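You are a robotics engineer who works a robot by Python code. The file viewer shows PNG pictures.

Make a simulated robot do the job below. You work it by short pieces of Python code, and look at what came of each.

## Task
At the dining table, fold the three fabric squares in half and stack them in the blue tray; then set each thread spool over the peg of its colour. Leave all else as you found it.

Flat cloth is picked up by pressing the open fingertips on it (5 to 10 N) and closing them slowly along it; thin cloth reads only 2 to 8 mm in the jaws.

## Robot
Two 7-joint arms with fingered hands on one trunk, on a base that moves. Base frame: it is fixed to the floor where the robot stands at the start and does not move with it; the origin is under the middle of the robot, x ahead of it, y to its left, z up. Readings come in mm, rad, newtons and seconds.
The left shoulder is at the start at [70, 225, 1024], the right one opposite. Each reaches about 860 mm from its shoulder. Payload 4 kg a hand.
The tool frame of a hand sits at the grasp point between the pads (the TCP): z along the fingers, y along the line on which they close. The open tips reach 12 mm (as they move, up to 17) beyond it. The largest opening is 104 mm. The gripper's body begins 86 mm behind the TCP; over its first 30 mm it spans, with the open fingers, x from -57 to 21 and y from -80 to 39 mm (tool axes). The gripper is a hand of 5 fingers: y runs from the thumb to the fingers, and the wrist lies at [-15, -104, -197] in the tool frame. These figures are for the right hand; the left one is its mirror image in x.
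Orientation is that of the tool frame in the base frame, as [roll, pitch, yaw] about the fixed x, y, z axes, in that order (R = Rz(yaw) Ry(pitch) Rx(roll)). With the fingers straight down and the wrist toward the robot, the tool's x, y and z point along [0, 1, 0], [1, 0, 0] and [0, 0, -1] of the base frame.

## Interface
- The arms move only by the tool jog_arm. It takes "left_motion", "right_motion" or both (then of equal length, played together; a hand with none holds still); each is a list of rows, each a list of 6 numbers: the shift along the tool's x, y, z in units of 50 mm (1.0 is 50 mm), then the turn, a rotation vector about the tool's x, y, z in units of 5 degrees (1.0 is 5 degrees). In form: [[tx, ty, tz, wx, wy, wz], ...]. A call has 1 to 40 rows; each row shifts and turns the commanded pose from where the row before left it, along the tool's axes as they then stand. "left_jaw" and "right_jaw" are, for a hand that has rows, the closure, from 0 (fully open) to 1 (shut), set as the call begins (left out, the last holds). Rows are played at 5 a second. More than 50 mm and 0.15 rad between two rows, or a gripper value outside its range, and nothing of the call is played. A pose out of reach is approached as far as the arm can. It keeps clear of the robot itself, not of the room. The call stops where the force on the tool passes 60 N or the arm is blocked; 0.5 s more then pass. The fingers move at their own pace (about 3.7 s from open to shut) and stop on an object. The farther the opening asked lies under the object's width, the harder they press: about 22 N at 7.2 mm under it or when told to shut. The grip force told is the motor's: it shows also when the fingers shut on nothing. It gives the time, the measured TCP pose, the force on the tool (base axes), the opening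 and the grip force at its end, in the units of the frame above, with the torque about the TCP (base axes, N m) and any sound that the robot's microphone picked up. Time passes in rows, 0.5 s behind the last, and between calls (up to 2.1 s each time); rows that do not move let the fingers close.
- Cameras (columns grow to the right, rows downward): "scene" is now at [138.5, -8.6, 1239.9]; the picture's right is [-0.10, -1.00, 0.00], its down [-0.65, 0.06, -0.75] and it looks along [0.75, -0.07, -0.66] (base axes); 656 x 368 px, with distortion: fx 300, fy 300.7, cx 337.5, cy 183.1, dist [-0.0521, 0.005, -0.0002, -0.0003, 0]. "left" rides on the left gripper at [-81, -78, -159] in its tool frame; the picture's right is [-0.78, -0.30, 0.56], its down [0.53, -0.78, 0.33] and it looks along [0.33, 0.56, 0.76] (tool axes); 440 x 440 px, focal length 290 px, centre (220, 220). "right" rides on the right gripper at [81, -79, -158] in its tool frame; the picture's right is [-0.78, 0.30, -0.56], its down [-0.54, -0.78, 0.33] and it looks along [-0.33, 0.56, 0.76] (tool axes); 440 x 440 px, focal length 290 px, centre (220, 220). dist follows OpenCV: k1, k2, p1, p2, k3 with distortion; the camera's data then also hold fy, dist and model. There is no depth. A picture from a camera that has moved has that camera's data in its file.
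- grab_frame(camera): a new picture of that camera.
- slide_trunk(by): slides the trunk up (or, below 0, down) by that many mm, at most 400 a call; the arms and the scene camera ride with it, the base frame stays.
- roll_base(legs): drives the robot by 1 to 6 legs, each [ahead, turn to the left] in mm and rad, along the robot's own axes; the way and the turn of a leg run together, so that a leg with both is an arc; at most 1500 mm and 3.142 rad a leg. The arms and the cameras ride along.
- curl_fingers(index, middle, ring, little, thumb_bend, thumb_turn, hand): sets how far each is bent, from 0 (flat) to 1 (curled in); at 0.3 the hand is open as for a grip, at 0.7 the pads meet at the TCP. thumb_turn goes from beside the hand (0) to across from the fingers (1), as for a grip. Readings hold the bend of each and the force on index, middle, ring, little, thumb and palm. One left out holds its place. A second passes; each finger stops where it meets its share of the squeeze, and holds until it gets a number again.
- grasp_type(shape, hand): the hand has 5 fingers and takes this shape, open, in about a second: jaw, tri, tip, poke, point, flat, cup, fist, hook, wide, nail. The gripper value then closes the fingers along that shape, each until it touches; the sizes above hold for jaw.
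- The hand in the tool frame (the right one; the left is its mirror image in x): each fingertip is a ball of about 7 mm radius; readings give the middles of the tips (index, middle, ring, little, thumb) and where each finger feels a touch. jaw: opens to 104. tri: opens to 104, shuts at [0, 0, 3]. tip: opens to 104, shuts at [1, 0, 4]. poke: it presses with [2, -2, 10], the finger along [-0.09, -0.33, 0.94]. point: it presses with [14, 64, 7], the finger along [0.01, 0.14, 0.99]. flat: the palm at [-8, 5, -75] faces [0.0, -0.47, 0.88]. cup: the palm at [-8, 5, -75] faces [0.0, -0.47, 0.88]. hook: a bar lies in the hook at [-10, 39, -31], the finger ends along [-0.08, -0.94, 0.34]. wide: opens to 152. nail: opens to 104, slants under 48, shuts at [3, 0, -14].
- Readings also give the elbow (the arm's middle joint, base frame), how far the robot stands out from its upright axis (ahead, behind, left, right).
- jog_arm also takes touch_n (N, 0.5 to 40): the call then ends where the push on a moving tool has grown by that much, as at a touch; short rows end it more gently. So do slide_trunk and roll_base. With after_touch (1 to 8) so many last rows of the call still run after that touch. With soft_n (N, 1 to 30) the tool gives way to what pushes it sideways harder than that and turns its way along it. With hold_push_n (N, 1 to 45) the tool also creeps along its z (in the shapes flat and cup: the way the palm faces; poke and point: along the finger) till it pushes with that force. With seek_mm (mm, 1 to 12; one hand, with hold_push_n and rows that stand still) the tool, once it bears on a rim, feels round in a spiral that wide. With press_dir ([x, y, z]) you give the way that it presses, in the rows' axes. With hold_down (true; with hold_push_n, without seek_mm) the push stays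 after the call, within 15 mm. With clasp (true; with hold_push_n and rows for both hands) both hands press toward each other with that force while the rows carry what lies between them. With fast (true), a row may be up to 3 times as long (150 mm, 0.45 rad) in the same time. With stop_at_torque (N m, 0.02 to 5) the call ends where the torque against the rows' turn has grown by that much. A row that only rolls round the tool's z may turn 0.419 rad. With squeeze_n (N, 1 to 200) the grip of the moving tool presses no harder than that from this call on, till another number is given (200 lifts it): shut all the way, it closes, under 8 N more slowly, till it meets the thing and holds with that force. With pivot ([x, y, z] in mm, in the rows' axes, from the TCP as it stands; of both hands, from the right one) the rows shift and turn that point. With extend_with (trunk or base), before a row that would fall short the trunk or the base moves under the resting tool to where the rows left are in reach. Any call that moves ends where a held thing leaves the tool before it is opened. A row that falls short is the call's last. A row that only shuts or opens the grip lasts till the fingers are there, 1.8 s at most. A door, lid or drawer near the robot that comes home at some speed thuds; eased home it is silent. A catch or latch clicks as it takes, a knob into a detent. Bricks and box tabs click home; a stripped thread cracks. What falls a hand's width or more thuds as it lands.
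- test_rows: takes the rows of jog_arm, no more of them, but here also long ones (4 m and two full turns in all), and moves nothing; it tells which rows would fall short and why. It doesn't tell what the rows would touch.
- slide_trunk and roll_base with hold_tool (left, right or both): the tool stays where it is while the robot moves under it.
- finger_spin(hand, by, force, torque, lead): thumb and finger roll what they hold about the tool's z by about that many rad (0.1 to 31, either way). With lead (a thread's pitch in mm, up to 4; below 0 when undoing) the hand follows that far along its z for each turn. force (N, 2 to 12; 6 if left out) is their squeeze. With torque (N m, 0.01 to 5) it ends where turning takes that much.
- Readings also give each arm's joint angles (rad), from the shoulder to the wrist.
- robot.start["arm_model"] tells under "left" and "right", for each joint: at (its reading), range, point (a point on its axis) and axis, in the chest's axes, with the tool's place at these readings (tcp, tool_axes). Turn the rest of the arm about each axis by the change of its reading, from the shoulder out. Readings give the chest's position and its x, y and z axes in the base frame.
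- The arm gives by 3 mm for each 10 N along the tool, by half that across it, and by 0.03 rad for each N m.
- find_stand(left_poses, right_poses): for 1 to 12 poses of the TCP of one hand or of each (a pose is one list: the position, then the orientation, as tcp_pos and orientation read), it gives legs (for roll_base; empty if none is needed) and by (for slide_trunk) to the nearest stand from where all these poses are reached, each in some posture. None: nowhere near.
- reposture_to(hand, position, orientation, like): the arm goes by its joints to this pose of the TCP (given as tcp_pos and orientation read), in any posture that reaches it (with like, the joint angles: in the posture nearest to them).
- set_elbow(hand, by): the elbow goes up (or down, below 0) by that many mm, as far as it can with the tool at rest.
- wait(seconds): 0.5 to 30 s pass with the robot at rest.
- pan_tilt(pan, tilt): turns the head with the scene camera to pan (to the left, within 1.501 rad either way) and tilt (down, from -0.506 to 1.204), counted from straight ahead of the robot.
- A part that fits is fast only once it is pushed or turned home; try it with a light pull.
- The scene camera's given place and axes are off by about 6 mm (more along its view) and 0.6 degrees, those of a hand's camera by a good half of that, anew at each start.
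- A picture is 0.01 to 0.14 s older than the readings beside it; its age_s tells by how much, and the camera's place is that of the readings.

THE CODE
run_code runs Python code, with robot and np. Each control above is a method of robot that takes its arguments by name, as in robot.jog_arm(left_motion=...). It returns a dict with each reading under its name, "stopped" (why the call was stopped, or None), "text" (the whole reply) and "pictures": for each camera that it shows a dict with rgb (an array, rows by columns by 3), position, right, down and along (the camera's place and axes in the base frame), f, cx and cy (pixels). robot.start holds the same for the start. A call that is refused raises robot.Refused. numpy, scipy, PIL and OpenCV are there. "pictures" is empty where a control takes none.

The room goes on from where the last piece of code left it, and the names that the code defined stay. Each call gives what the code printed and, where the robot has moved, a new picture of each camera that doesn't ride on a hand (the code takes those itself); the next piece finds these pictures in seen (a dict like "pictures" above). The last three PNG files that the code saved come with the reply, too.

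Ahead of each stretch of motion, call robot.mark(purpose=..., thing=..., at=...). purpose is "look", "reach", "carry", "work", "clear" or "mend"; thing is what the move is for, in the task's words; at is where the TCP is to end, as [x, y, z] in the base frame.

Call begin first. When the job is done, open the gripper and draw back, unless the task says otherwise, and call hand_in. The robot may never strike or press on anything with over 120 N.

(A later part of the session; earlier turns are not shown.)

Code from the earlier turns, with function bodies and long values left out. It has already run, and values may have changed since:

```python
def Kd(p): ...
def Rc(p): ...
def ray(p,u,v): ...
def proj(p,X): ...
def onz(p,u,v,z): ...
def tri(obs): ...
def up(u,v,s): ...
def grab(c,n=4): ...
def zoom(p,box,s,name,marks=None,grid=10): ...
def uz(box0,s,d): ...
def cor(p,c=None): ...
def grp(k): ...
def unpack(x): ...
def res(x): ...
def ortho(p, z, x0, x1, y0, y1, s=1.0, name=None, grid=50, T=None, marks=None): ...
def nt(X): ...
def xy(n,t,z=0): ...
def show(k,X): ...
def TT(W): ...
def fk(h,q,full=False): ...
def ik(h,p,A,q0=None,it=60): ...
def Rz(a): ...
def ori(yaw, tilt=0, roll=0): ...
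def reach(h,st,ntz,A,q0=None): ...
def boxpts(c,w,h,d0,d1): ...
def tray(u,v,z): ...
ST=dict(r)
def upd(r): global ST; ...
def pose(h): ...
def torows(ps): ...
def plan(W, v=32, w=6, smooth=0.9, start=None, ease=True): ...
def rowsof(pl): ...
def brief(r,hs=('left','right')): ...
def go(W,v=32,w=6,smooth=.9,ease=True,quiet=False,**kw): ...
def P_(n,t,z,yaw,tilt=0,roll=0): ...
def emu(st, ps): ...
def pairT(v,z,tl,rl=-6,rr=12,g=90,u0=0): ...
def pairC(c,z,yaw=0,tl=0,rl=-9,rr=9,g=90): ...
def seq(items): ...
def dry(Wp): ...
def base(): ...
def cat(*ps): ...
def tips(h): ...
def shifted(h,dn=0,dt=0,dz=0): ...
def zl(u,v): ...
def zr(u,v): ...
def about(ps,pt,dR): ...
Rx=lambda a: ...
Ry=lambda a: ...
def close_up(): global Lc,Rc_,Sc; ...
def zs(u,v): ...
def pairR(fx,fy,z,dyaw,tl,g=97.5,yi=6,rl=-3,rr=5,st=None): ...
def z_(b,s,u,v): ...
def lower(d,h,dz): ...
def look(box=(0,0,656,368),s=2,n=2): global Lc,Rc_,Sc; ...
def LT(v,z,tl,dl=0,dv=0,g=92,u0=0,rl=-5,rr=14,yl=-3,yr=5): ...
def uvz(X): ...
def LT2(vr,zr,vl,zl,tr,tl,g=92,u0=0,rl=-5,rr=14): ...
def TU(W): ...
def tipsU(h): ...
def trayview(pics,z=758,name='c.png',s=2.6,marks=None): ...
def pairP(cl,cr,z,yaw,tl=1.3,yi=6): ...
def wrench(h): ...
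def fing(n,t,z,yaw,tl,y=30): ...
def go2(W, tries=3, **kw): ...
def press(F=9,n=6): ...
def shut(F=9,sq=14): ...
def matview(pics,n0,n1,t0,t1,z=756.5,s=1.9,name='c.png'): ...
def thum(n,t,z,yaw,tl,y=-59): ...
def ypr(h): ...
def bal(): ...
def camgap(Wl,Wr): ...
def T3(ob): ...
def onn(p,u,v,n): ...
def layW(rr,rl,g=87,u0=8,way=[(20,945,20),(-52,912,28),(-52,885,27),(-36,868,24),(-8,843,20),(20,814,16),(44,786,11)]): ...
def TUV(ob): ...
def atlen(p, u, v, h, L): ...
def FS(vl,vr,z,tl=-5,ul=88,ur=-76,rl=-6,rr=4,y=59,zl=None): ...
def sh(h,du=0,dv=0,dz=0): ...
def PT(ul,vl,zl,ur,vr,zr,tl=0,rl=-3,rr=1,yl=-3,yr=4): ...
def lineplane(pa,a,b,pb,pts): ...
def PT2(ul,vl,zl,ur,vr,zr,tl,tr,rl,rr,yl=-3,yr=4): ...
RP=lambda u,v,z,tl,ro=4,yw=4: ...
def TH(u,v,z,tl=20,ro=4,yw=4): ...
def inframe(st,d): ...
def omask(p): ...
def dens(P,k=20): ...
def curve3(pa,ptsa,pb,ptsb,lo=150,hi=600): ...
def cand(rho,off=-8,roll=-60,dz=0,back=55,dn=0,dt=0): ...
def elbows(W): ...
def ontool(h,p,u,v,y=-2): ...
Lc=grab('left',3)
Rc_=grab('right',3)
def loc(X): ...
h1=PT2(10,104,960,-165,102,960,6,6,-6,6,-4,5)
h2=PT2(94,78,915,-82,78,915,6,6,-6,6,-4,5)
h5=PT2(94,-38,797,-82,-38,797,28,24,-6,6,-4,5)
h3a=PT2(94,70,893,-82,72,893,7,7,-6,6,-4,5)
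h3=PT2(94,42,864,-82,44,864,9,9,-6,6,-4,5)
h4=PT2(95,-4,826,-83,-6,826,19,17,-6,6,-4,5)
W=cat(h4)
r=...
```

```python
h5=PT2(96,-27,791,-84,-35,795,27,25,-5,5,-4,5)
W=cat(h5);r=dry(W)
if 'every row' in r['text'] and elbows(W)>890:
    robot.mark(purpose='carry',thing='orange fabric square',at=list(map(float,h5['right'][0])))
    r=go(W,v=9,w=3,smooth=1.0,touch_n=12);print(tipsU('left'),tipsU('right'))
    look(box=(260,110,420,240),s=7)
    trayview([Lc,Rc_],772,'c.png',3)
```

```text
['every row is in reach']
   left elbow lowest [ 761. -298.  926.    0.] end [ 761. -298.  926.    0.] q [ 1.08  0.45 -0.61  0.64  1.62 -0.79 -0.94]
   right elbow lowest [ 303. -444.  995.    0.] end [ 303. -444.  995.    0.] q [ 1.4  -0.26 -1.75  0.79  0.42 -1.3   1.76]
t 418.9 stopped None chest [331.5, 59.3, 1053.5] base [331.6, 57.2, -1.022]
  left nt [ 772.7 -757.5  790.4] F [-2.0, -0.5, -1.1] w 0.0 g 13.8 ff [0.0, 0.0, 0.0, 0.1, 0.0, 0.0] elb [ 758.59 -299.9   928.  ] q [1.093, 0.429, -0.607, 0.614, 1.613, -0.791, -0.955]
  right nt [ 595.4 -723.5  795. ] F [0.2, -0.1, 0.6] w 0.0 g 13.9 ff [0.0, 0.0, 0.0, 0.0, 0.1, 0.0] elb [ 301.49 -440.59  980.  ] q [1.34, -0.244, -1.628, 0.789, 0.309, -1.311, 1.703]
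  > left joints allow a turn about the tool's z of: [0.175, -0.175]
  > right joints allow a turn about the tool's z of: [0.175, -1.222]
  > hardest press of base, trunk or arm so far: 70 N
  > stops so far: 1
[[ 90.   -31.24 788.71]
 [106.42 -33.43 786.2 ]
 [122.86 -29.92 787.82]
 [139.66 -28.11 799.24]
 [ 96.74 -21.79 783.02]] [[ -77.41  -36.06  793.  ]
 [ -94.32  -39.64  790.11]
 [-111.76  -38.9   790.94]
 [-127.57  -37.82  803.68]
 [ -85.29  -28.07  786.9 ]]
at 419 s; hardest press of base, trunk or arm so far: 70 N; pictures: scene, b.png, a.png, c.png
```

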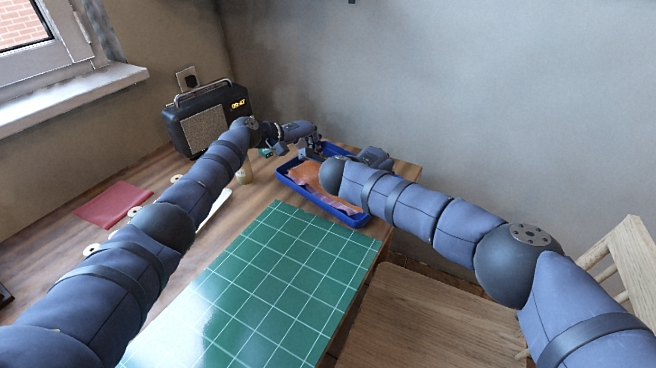

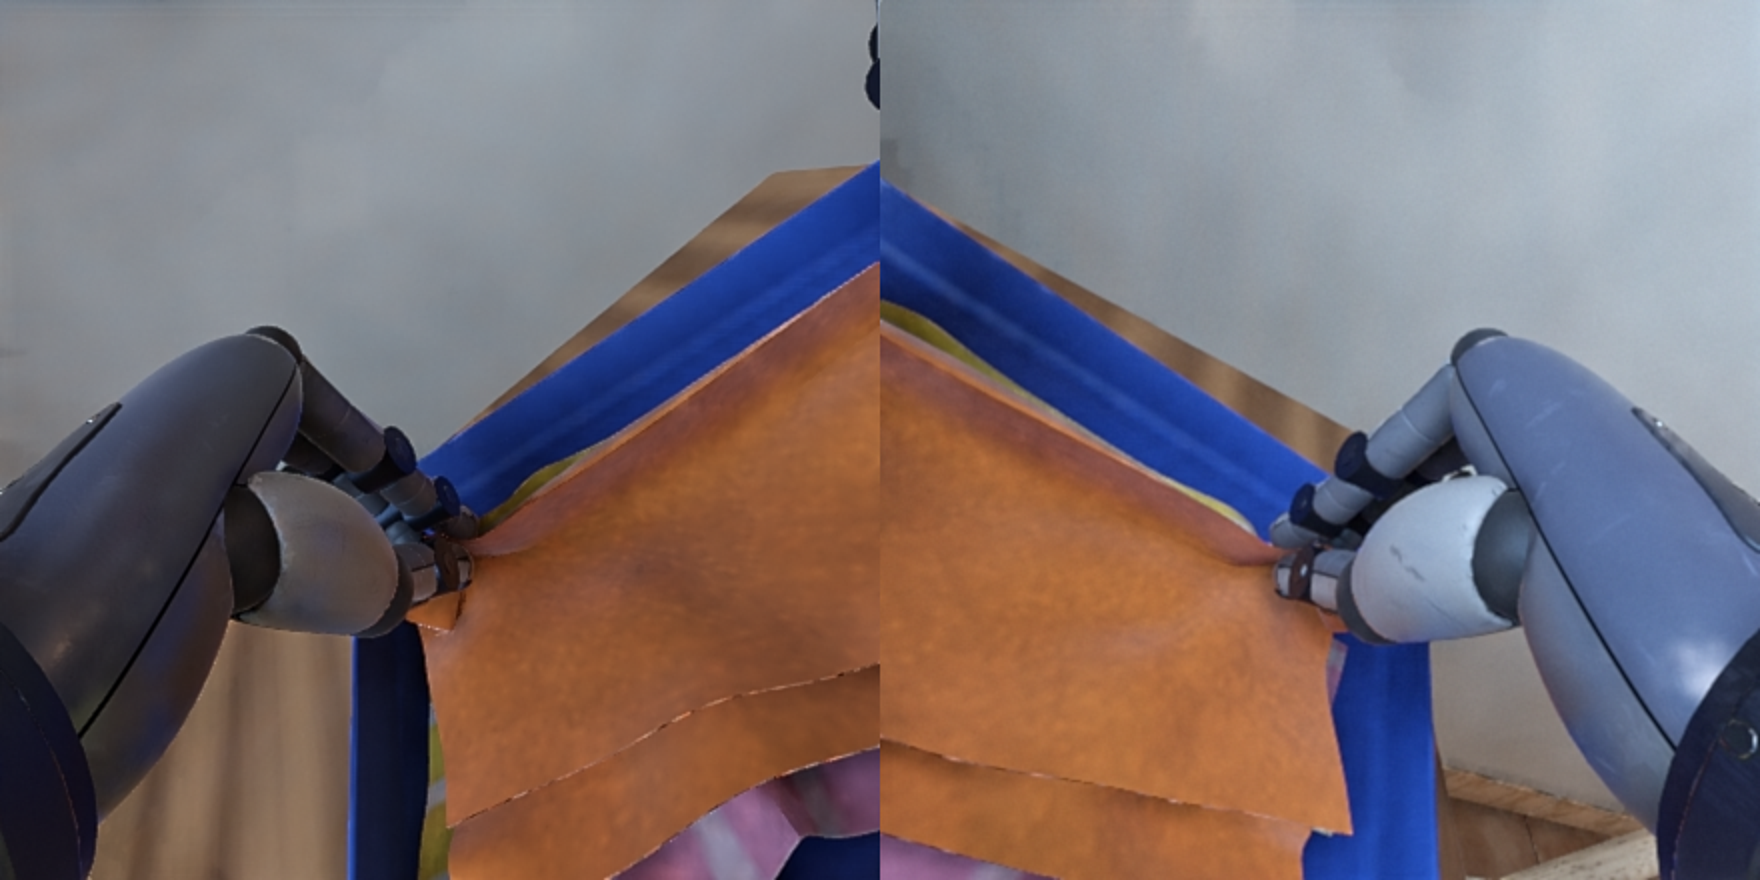

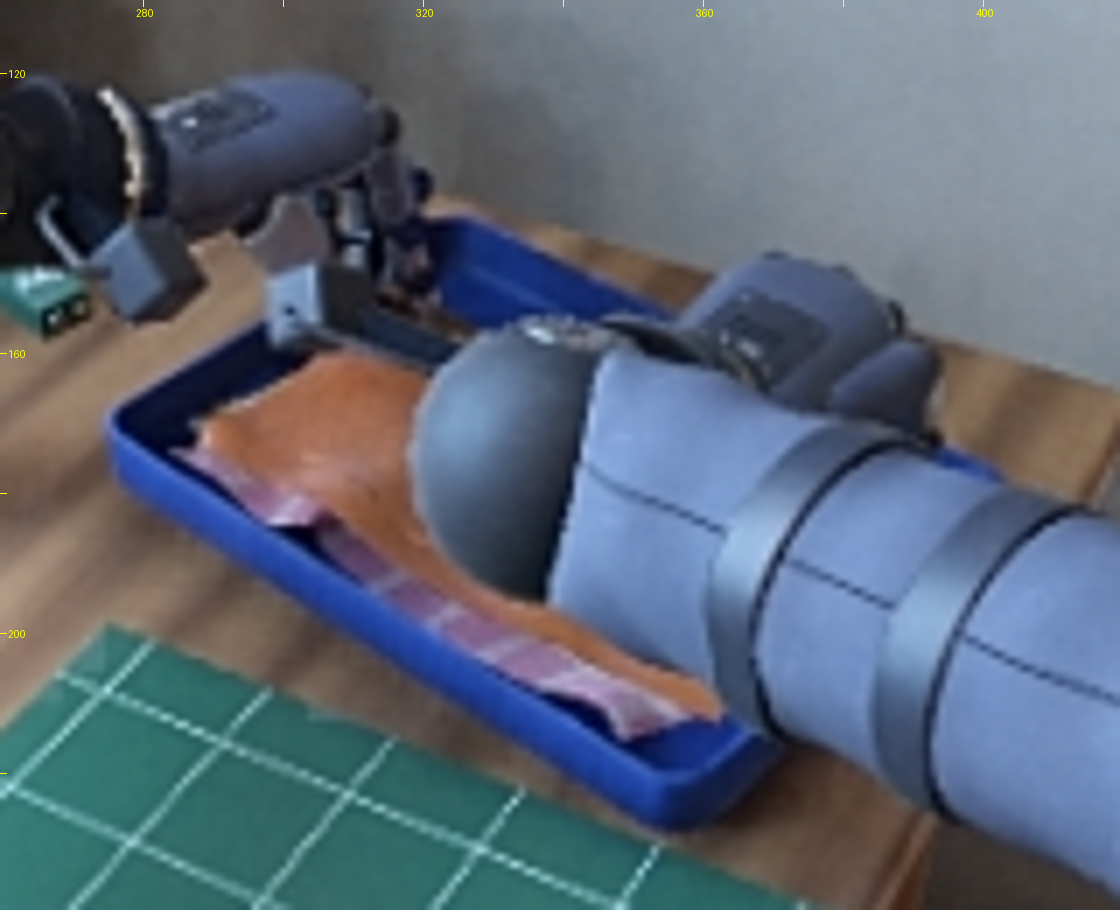

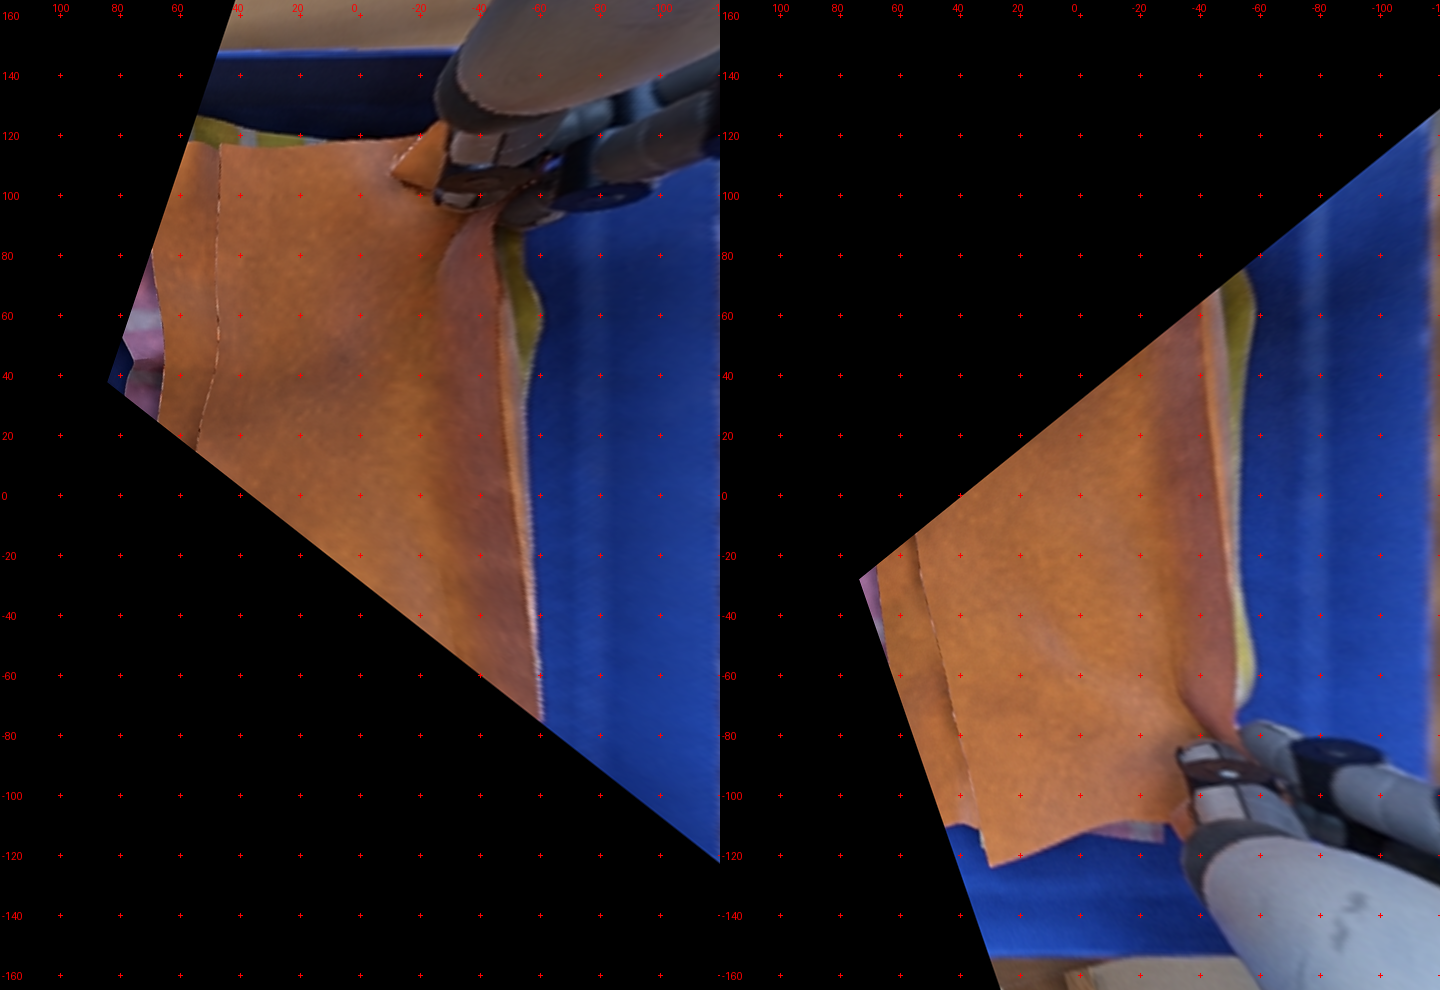

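```python
h6=PT2(96,-10,790,-83,-14,793,27,25,-5,5,-4,5)
W=cat(h6);r=dry(W)
if 'every row' in r['text'] and elbows(W)>890:
    robot.mark(purpose='work',thing='orange fabric square',at=list(map(float,h6['right'][0])))
    r=go(W,v=5,w=3,smooth=.8,touch_n=12);print(tipsU('left'),tipsU('right'))
    look(box=(260,110,420,240),s=7)
    trayview([Lc,Rc_],772,'c.png',3)
```

```text
['every row is in reach']
   left elbow lowest [ 775. -279.  913.    0.] end [ 775. -279.  913.    0.] q [ 1.02  0.51 -0.61  0.77  1.6  -0.78 -0.87]
   right elbow lowest [ 300. -442.  978.    0.] end [ 300. -442.  978.    0.] q [ 1.33 -0.25 -1.64  0.86  0.3  -1.38  1.74]
t 420.6 stopped None chest [331.5, 59.4, 1053.5] base [331.6, 57.2, -1.022]
  left nt [ 776.5 -740.2  790.5] F [-0.8, 1.1, 0.3] w 0.0 g 14.3 ff [0.0, 0.1, 0.1, 0.0, 0.0, 0.1] elb [ 774.18 -277.6   915.  ] q [1.026, 0.499, -0.613, 0.763, 1.593, -0.784, -0.869]
  right nt [ 602.1 -702.8  793.1] F [0.7, 1.2, 1.4] w 0.0 g 13.6 ff [0.1, 0.1, 0.0, 0.0, 0.0, 0.0] elb [ 300.54 -440.28  977.  ] q [1.328, -0.243, -1.634, 0.859, 0.286, -1.375, 1.738]
  > left joints allow a turn about the tool's z of: [0.175, -0.175]
  > right joints allow a turn about the tool's z of: [0.175, -1.396]
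  > hardest press of base, trunk or arm so far: 70 N
  > stops so far: 1
[[ 89.68 -13.46 788.81]
 [106.09 -15.65 786.3 ]
 [122.53 -12.14 787.92]
 [139.34 -10.33 799.34]
 [ 96.41  -4.01 783.12]] [[ -75.71  -14.44  791.15]
 [ -92.61  -18.05  788.18]
 [-110.06  -17.3   788.91]
 [-125.94  -16.13  801.53]
 [ -83.56   -6.5   784.93]]
at 421 s; hardest press of base, trunk or arm so far: 70 N; pictures: scene, b.png, a.png, c.png
```

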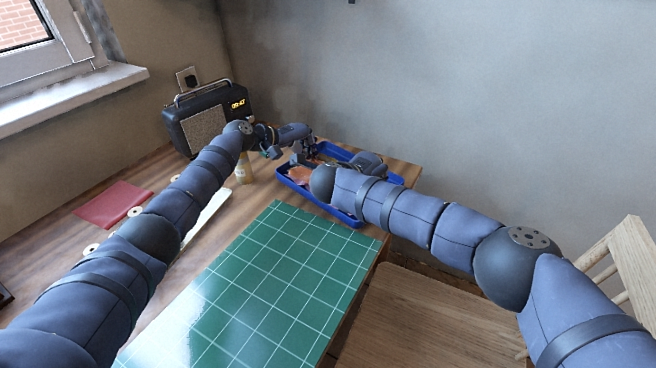

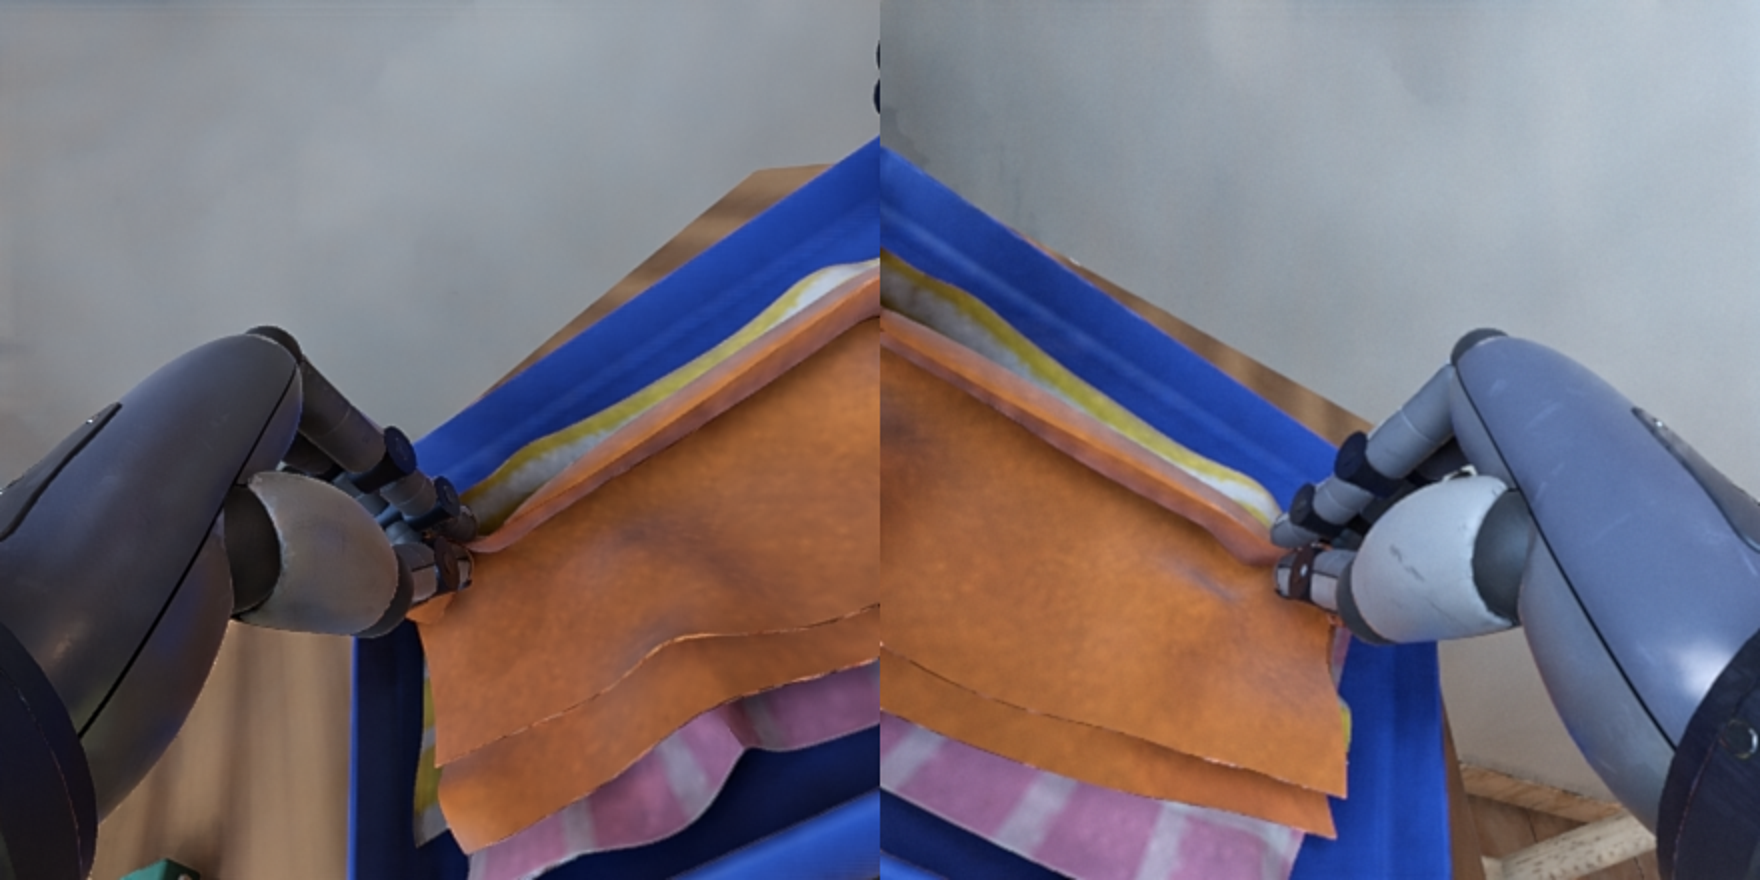

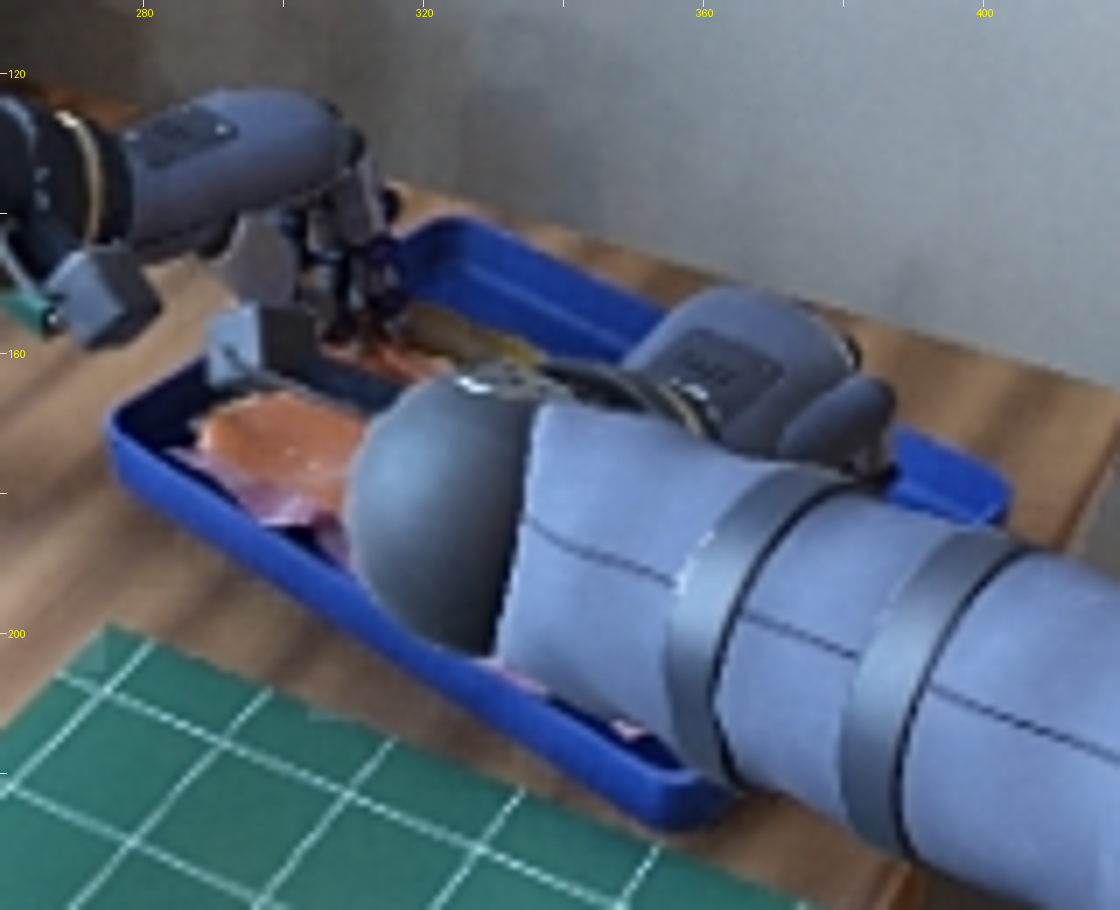

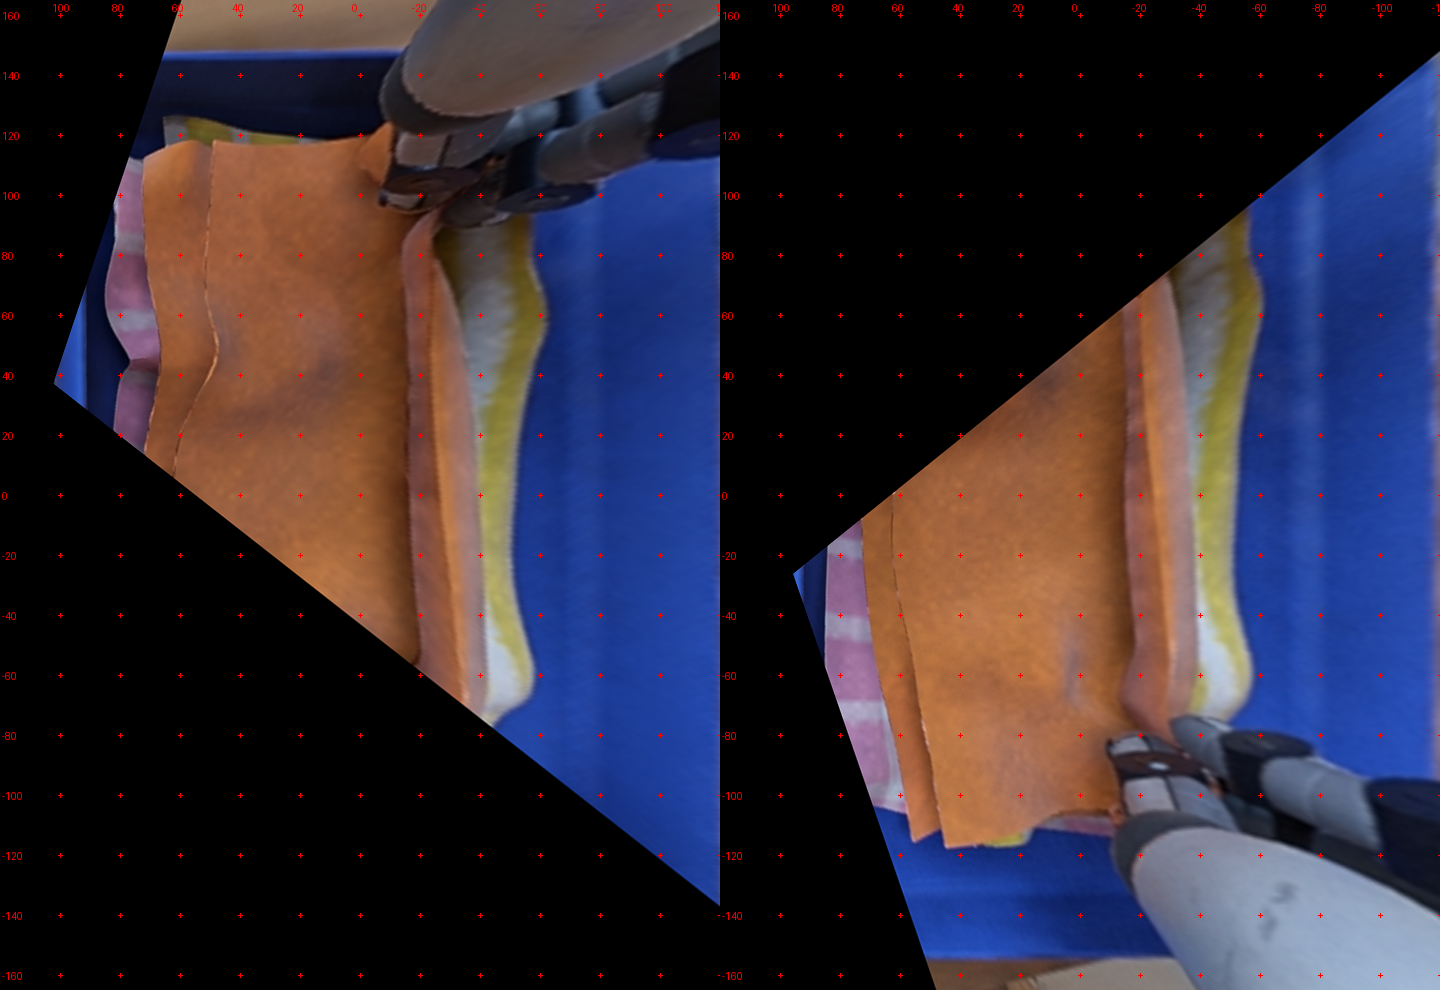

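```python
a1=PT2(96,-26,794,-83,-22,796,28,26,-5,5,-4,5)
a2=PT2(96,-36,801,-83,-33,803,29,27,-5,5,-4,5)
a3=PT2(96,-52,805,-83,-54,807,33,31,-5,5,-4,5)
r=dry(cat(a1,a2,a3));e=elbows(cat(a1,a2,a3))
if 'every row' in r['text'] and e>890:
    robot.mark(purpose='clear',thing='orange fabric square',at=list(map(float,a3['right'][0])))
    r=go(cat(a1),v=7,smooth=.6,quiet=True);print(r['stopped'])
    r=go2(cat(a2),v=3,smooth=.5,left_jaw=.8,right_jaw=.8);print(r['stopped'])
    r=go2(cat(a3),v=5,smooth=.5);brief(r);print(tipsU('left'),tipsU('right'))
    look(box=(260,110,420,240),s=7)
    trayview([Lc,Rc_],775,'c.png',3)
```

```text
['every row is in reach']
   left elbow lowest [ 764. -293.  921.    0.] end [ 741. -318.  935.    0.] q [ 1.13  0.36 -0.51  0.48  1.7  -0.77 -1.15]
   right elbow lowest [ 300. -442.  979.    0.] end [ 304. -440.  981.    0.] q [ 1.34 -0.26 -1.67  0.75  0.22 -1.29  1.75]
None
None
t 424.9 stopped None chest [331.6, 59.2, 1053.5] base [331.6, 57.2, -1.022]
  left nt [ 766.8 -781.9  804.7] F [-0.1, -0.3, -0.2] w 22.8 g 0.1 ff [0.1, 0.1, 0.0, 0.1, 0.0, 0.0] elb [ 738.46 -319.68  939.  ] q [1.141, 0.346, -0.499, 0.45, 1.695, -0.773, -1.171]
  right nt [ 592.3 -741.7  807. ] F [0.8, 0.0, -0.8] w 22.8 g 0.1 ff [0.1, 0.0, 0.0, 0.1, 0.0, 0.1] elb [ 301.79 -439.64  980.  ] q [1.34, -0.248, -1.656, 0.759, 0.215, -1.288, 1.735]
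  > left joints allow a turn about the tool's z of: [0.0, -0.175]
  > right joints allow a turn about the tool's z of: [0.175, -1.396]
  > hardest press of base, trunk or arm so far: 70 N
  > stops so far: 1
[[ 88.28 -67.7  811.05]
 [105.12 -69.62 809.69]
 [121.72 -70.48 813.07]
 [137.86 -67.66 822.41]
 [ 96.52 -37.63 791.65]] [[ -75.01  -68.86  812.72]
 [ -91.85  -71.95  812.16]
 [-109.05  -72.75  814.88]
 [-125.8   -71.24  825.08]
 [ -84.95  -39.71  795.39]]
at 425 s; hardest press of base, trunk or arm so far: 70 N; pictures: scene, b.png, a.png, c.png
```

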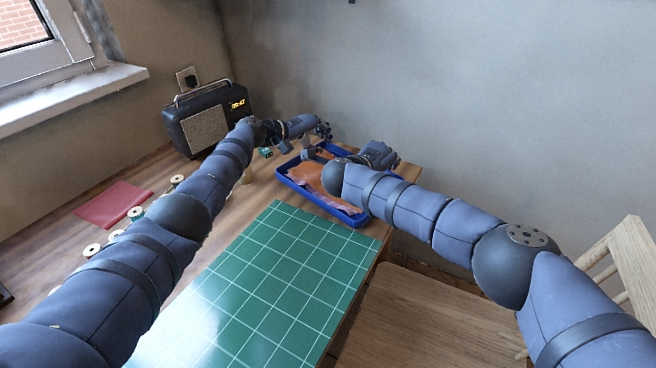

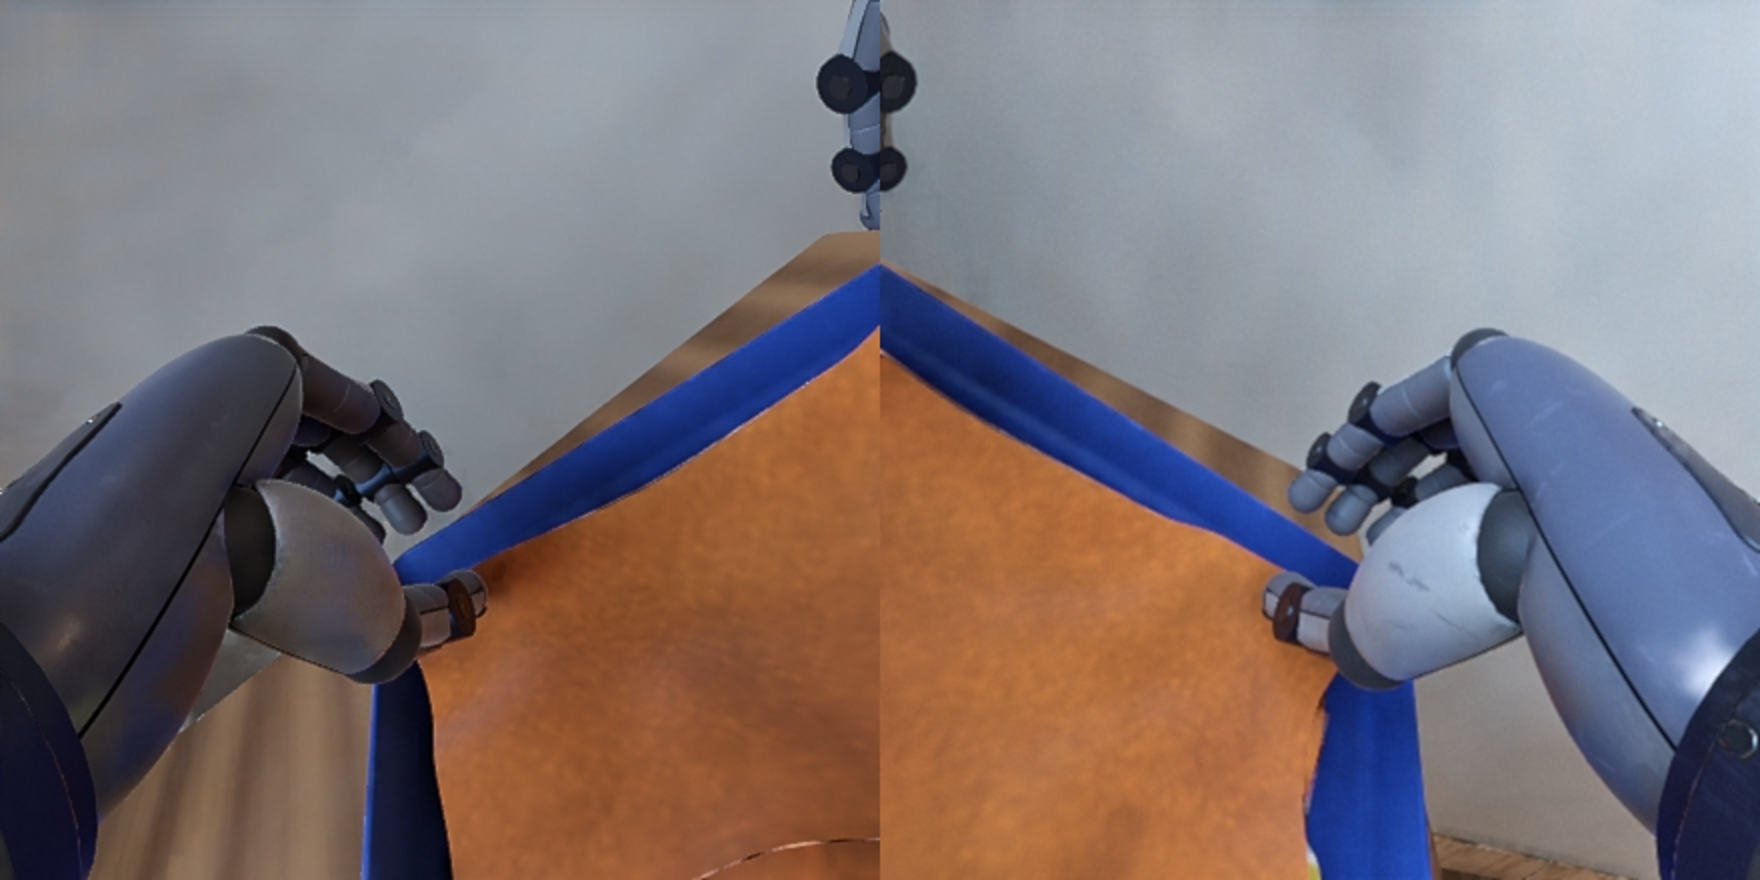

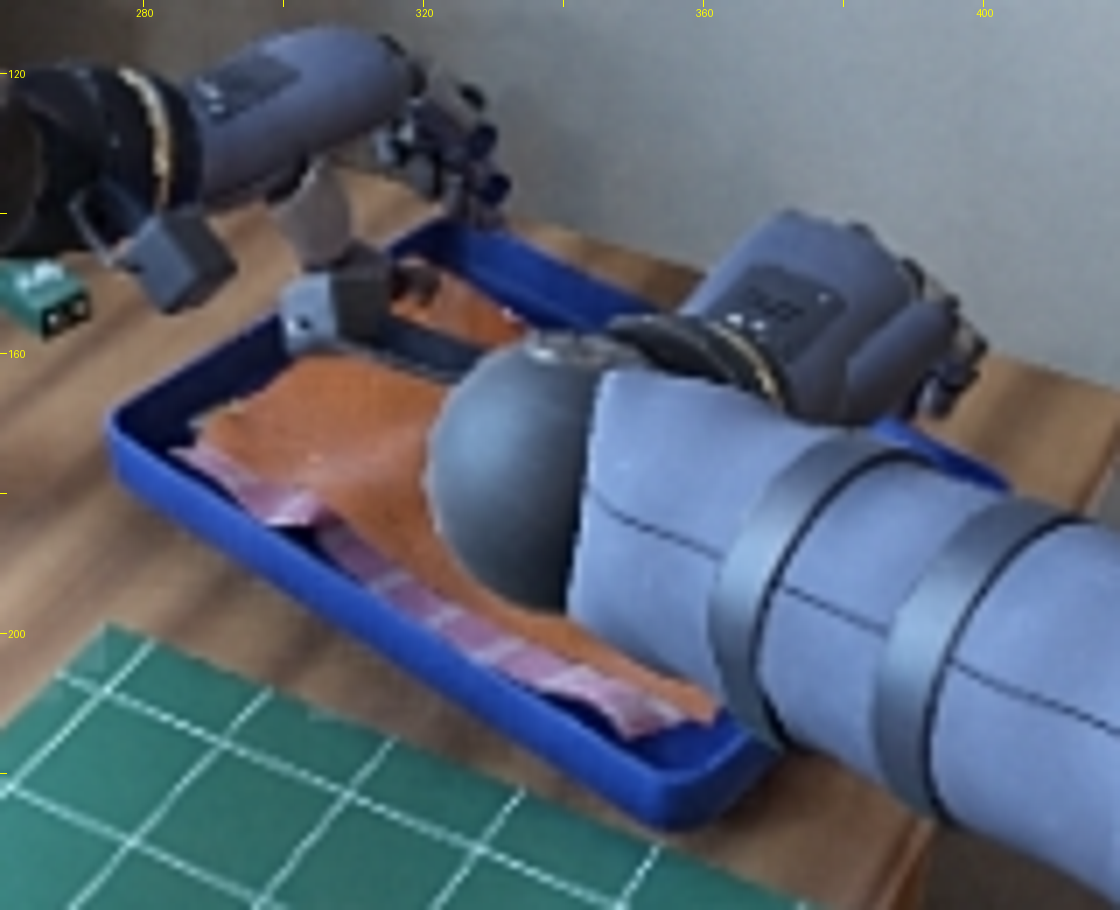

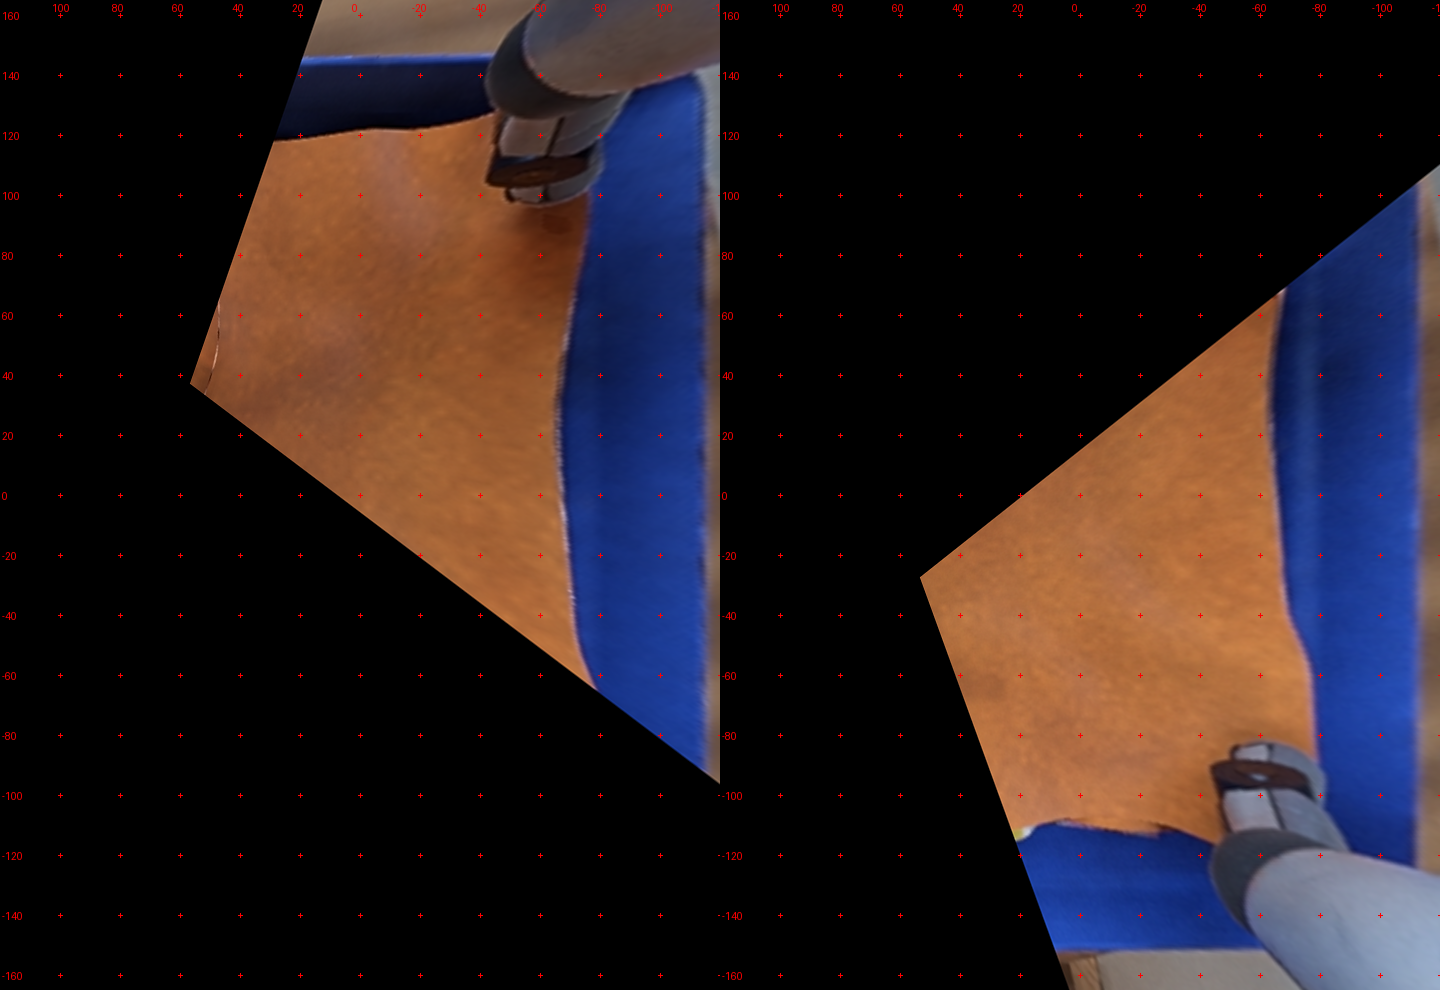

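```python
b1=PT2(96,-46,835,-83,-48,837,32,30,-5,5,-4,5)
b2=PT2(110,20,890,-110,20,890,20,20,-5,5,-4,5)
b3=PT2(120,95,915,-125,95,915,12,12,-4,4,-4,5)
W=cat(b1,b2,b3);r=dry(W);e=elbows(W)
if 'every row' in r['text'] and e>890:
    robot.mark(purpose='clear',thing='orange fabric square',at=list(map(float,b3['right'][0])))
    r=go(W,v=[12,26,30],smooth=1.0)
    look(box=(260,110,420,240),s=7,n=4)
    trayview([Lc,Rc_],775,'c.png',3)
```

```text
['every row is in reach']
   left elbow lowest [ 751. -311.  936.    0.] end [ 845. -228.  980.    0.] q [ 1.19  0.81 -0.72  1.14  1.46 -1.18 -0.4 ]
   right elbow lowest [ 299. -445.  989.    0.] end [ 273. -465. 1031.    0.] q [ 1.49 -0.15 -1.38  1.35  0.57 -1.85  1.66]
t 427.6 stopped None chest [331.5, 59.3, 1052.5] base [331.6, 57.2, -1.022]
  left nt [ 825.1 -643.8  915.1] F [-1.4, 0.2, -0.5] w 22.8 g 0.1 ff [0.0, 0.1, 0.0, 0.1, 0.0, 0.1] elb [ 844.82 -227.86  982.  ] q [1.21, 0.803, -0.744, 1.129, 1.473, -1.176, -0.412]
  right nt [ 586.  -587.6  915.2] F [0.6, 0.1, -1.6] w 22.8 g 0.0 ff [0.0, 0.0, 0.0, 0.0, 0.0, 0.1] elb [ 268.87 -466.86 1074.  ] q [1.635, -0.127, -1.548, 1.349, 0.775, -1.756, 1.785]
  > left joints allow a turn about the tool's z of: [0.698, -2.443]
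  > right joints allow a turn about the tool's z of: [0.524, -2.793]
  > hardest press of base, trunk or arm so far: 70 N
  > stops so far: 1
at 428 s; hardest press of base, trunk or arm so far: 70 N; pictures: scene, b.png, a.png, c.png
```

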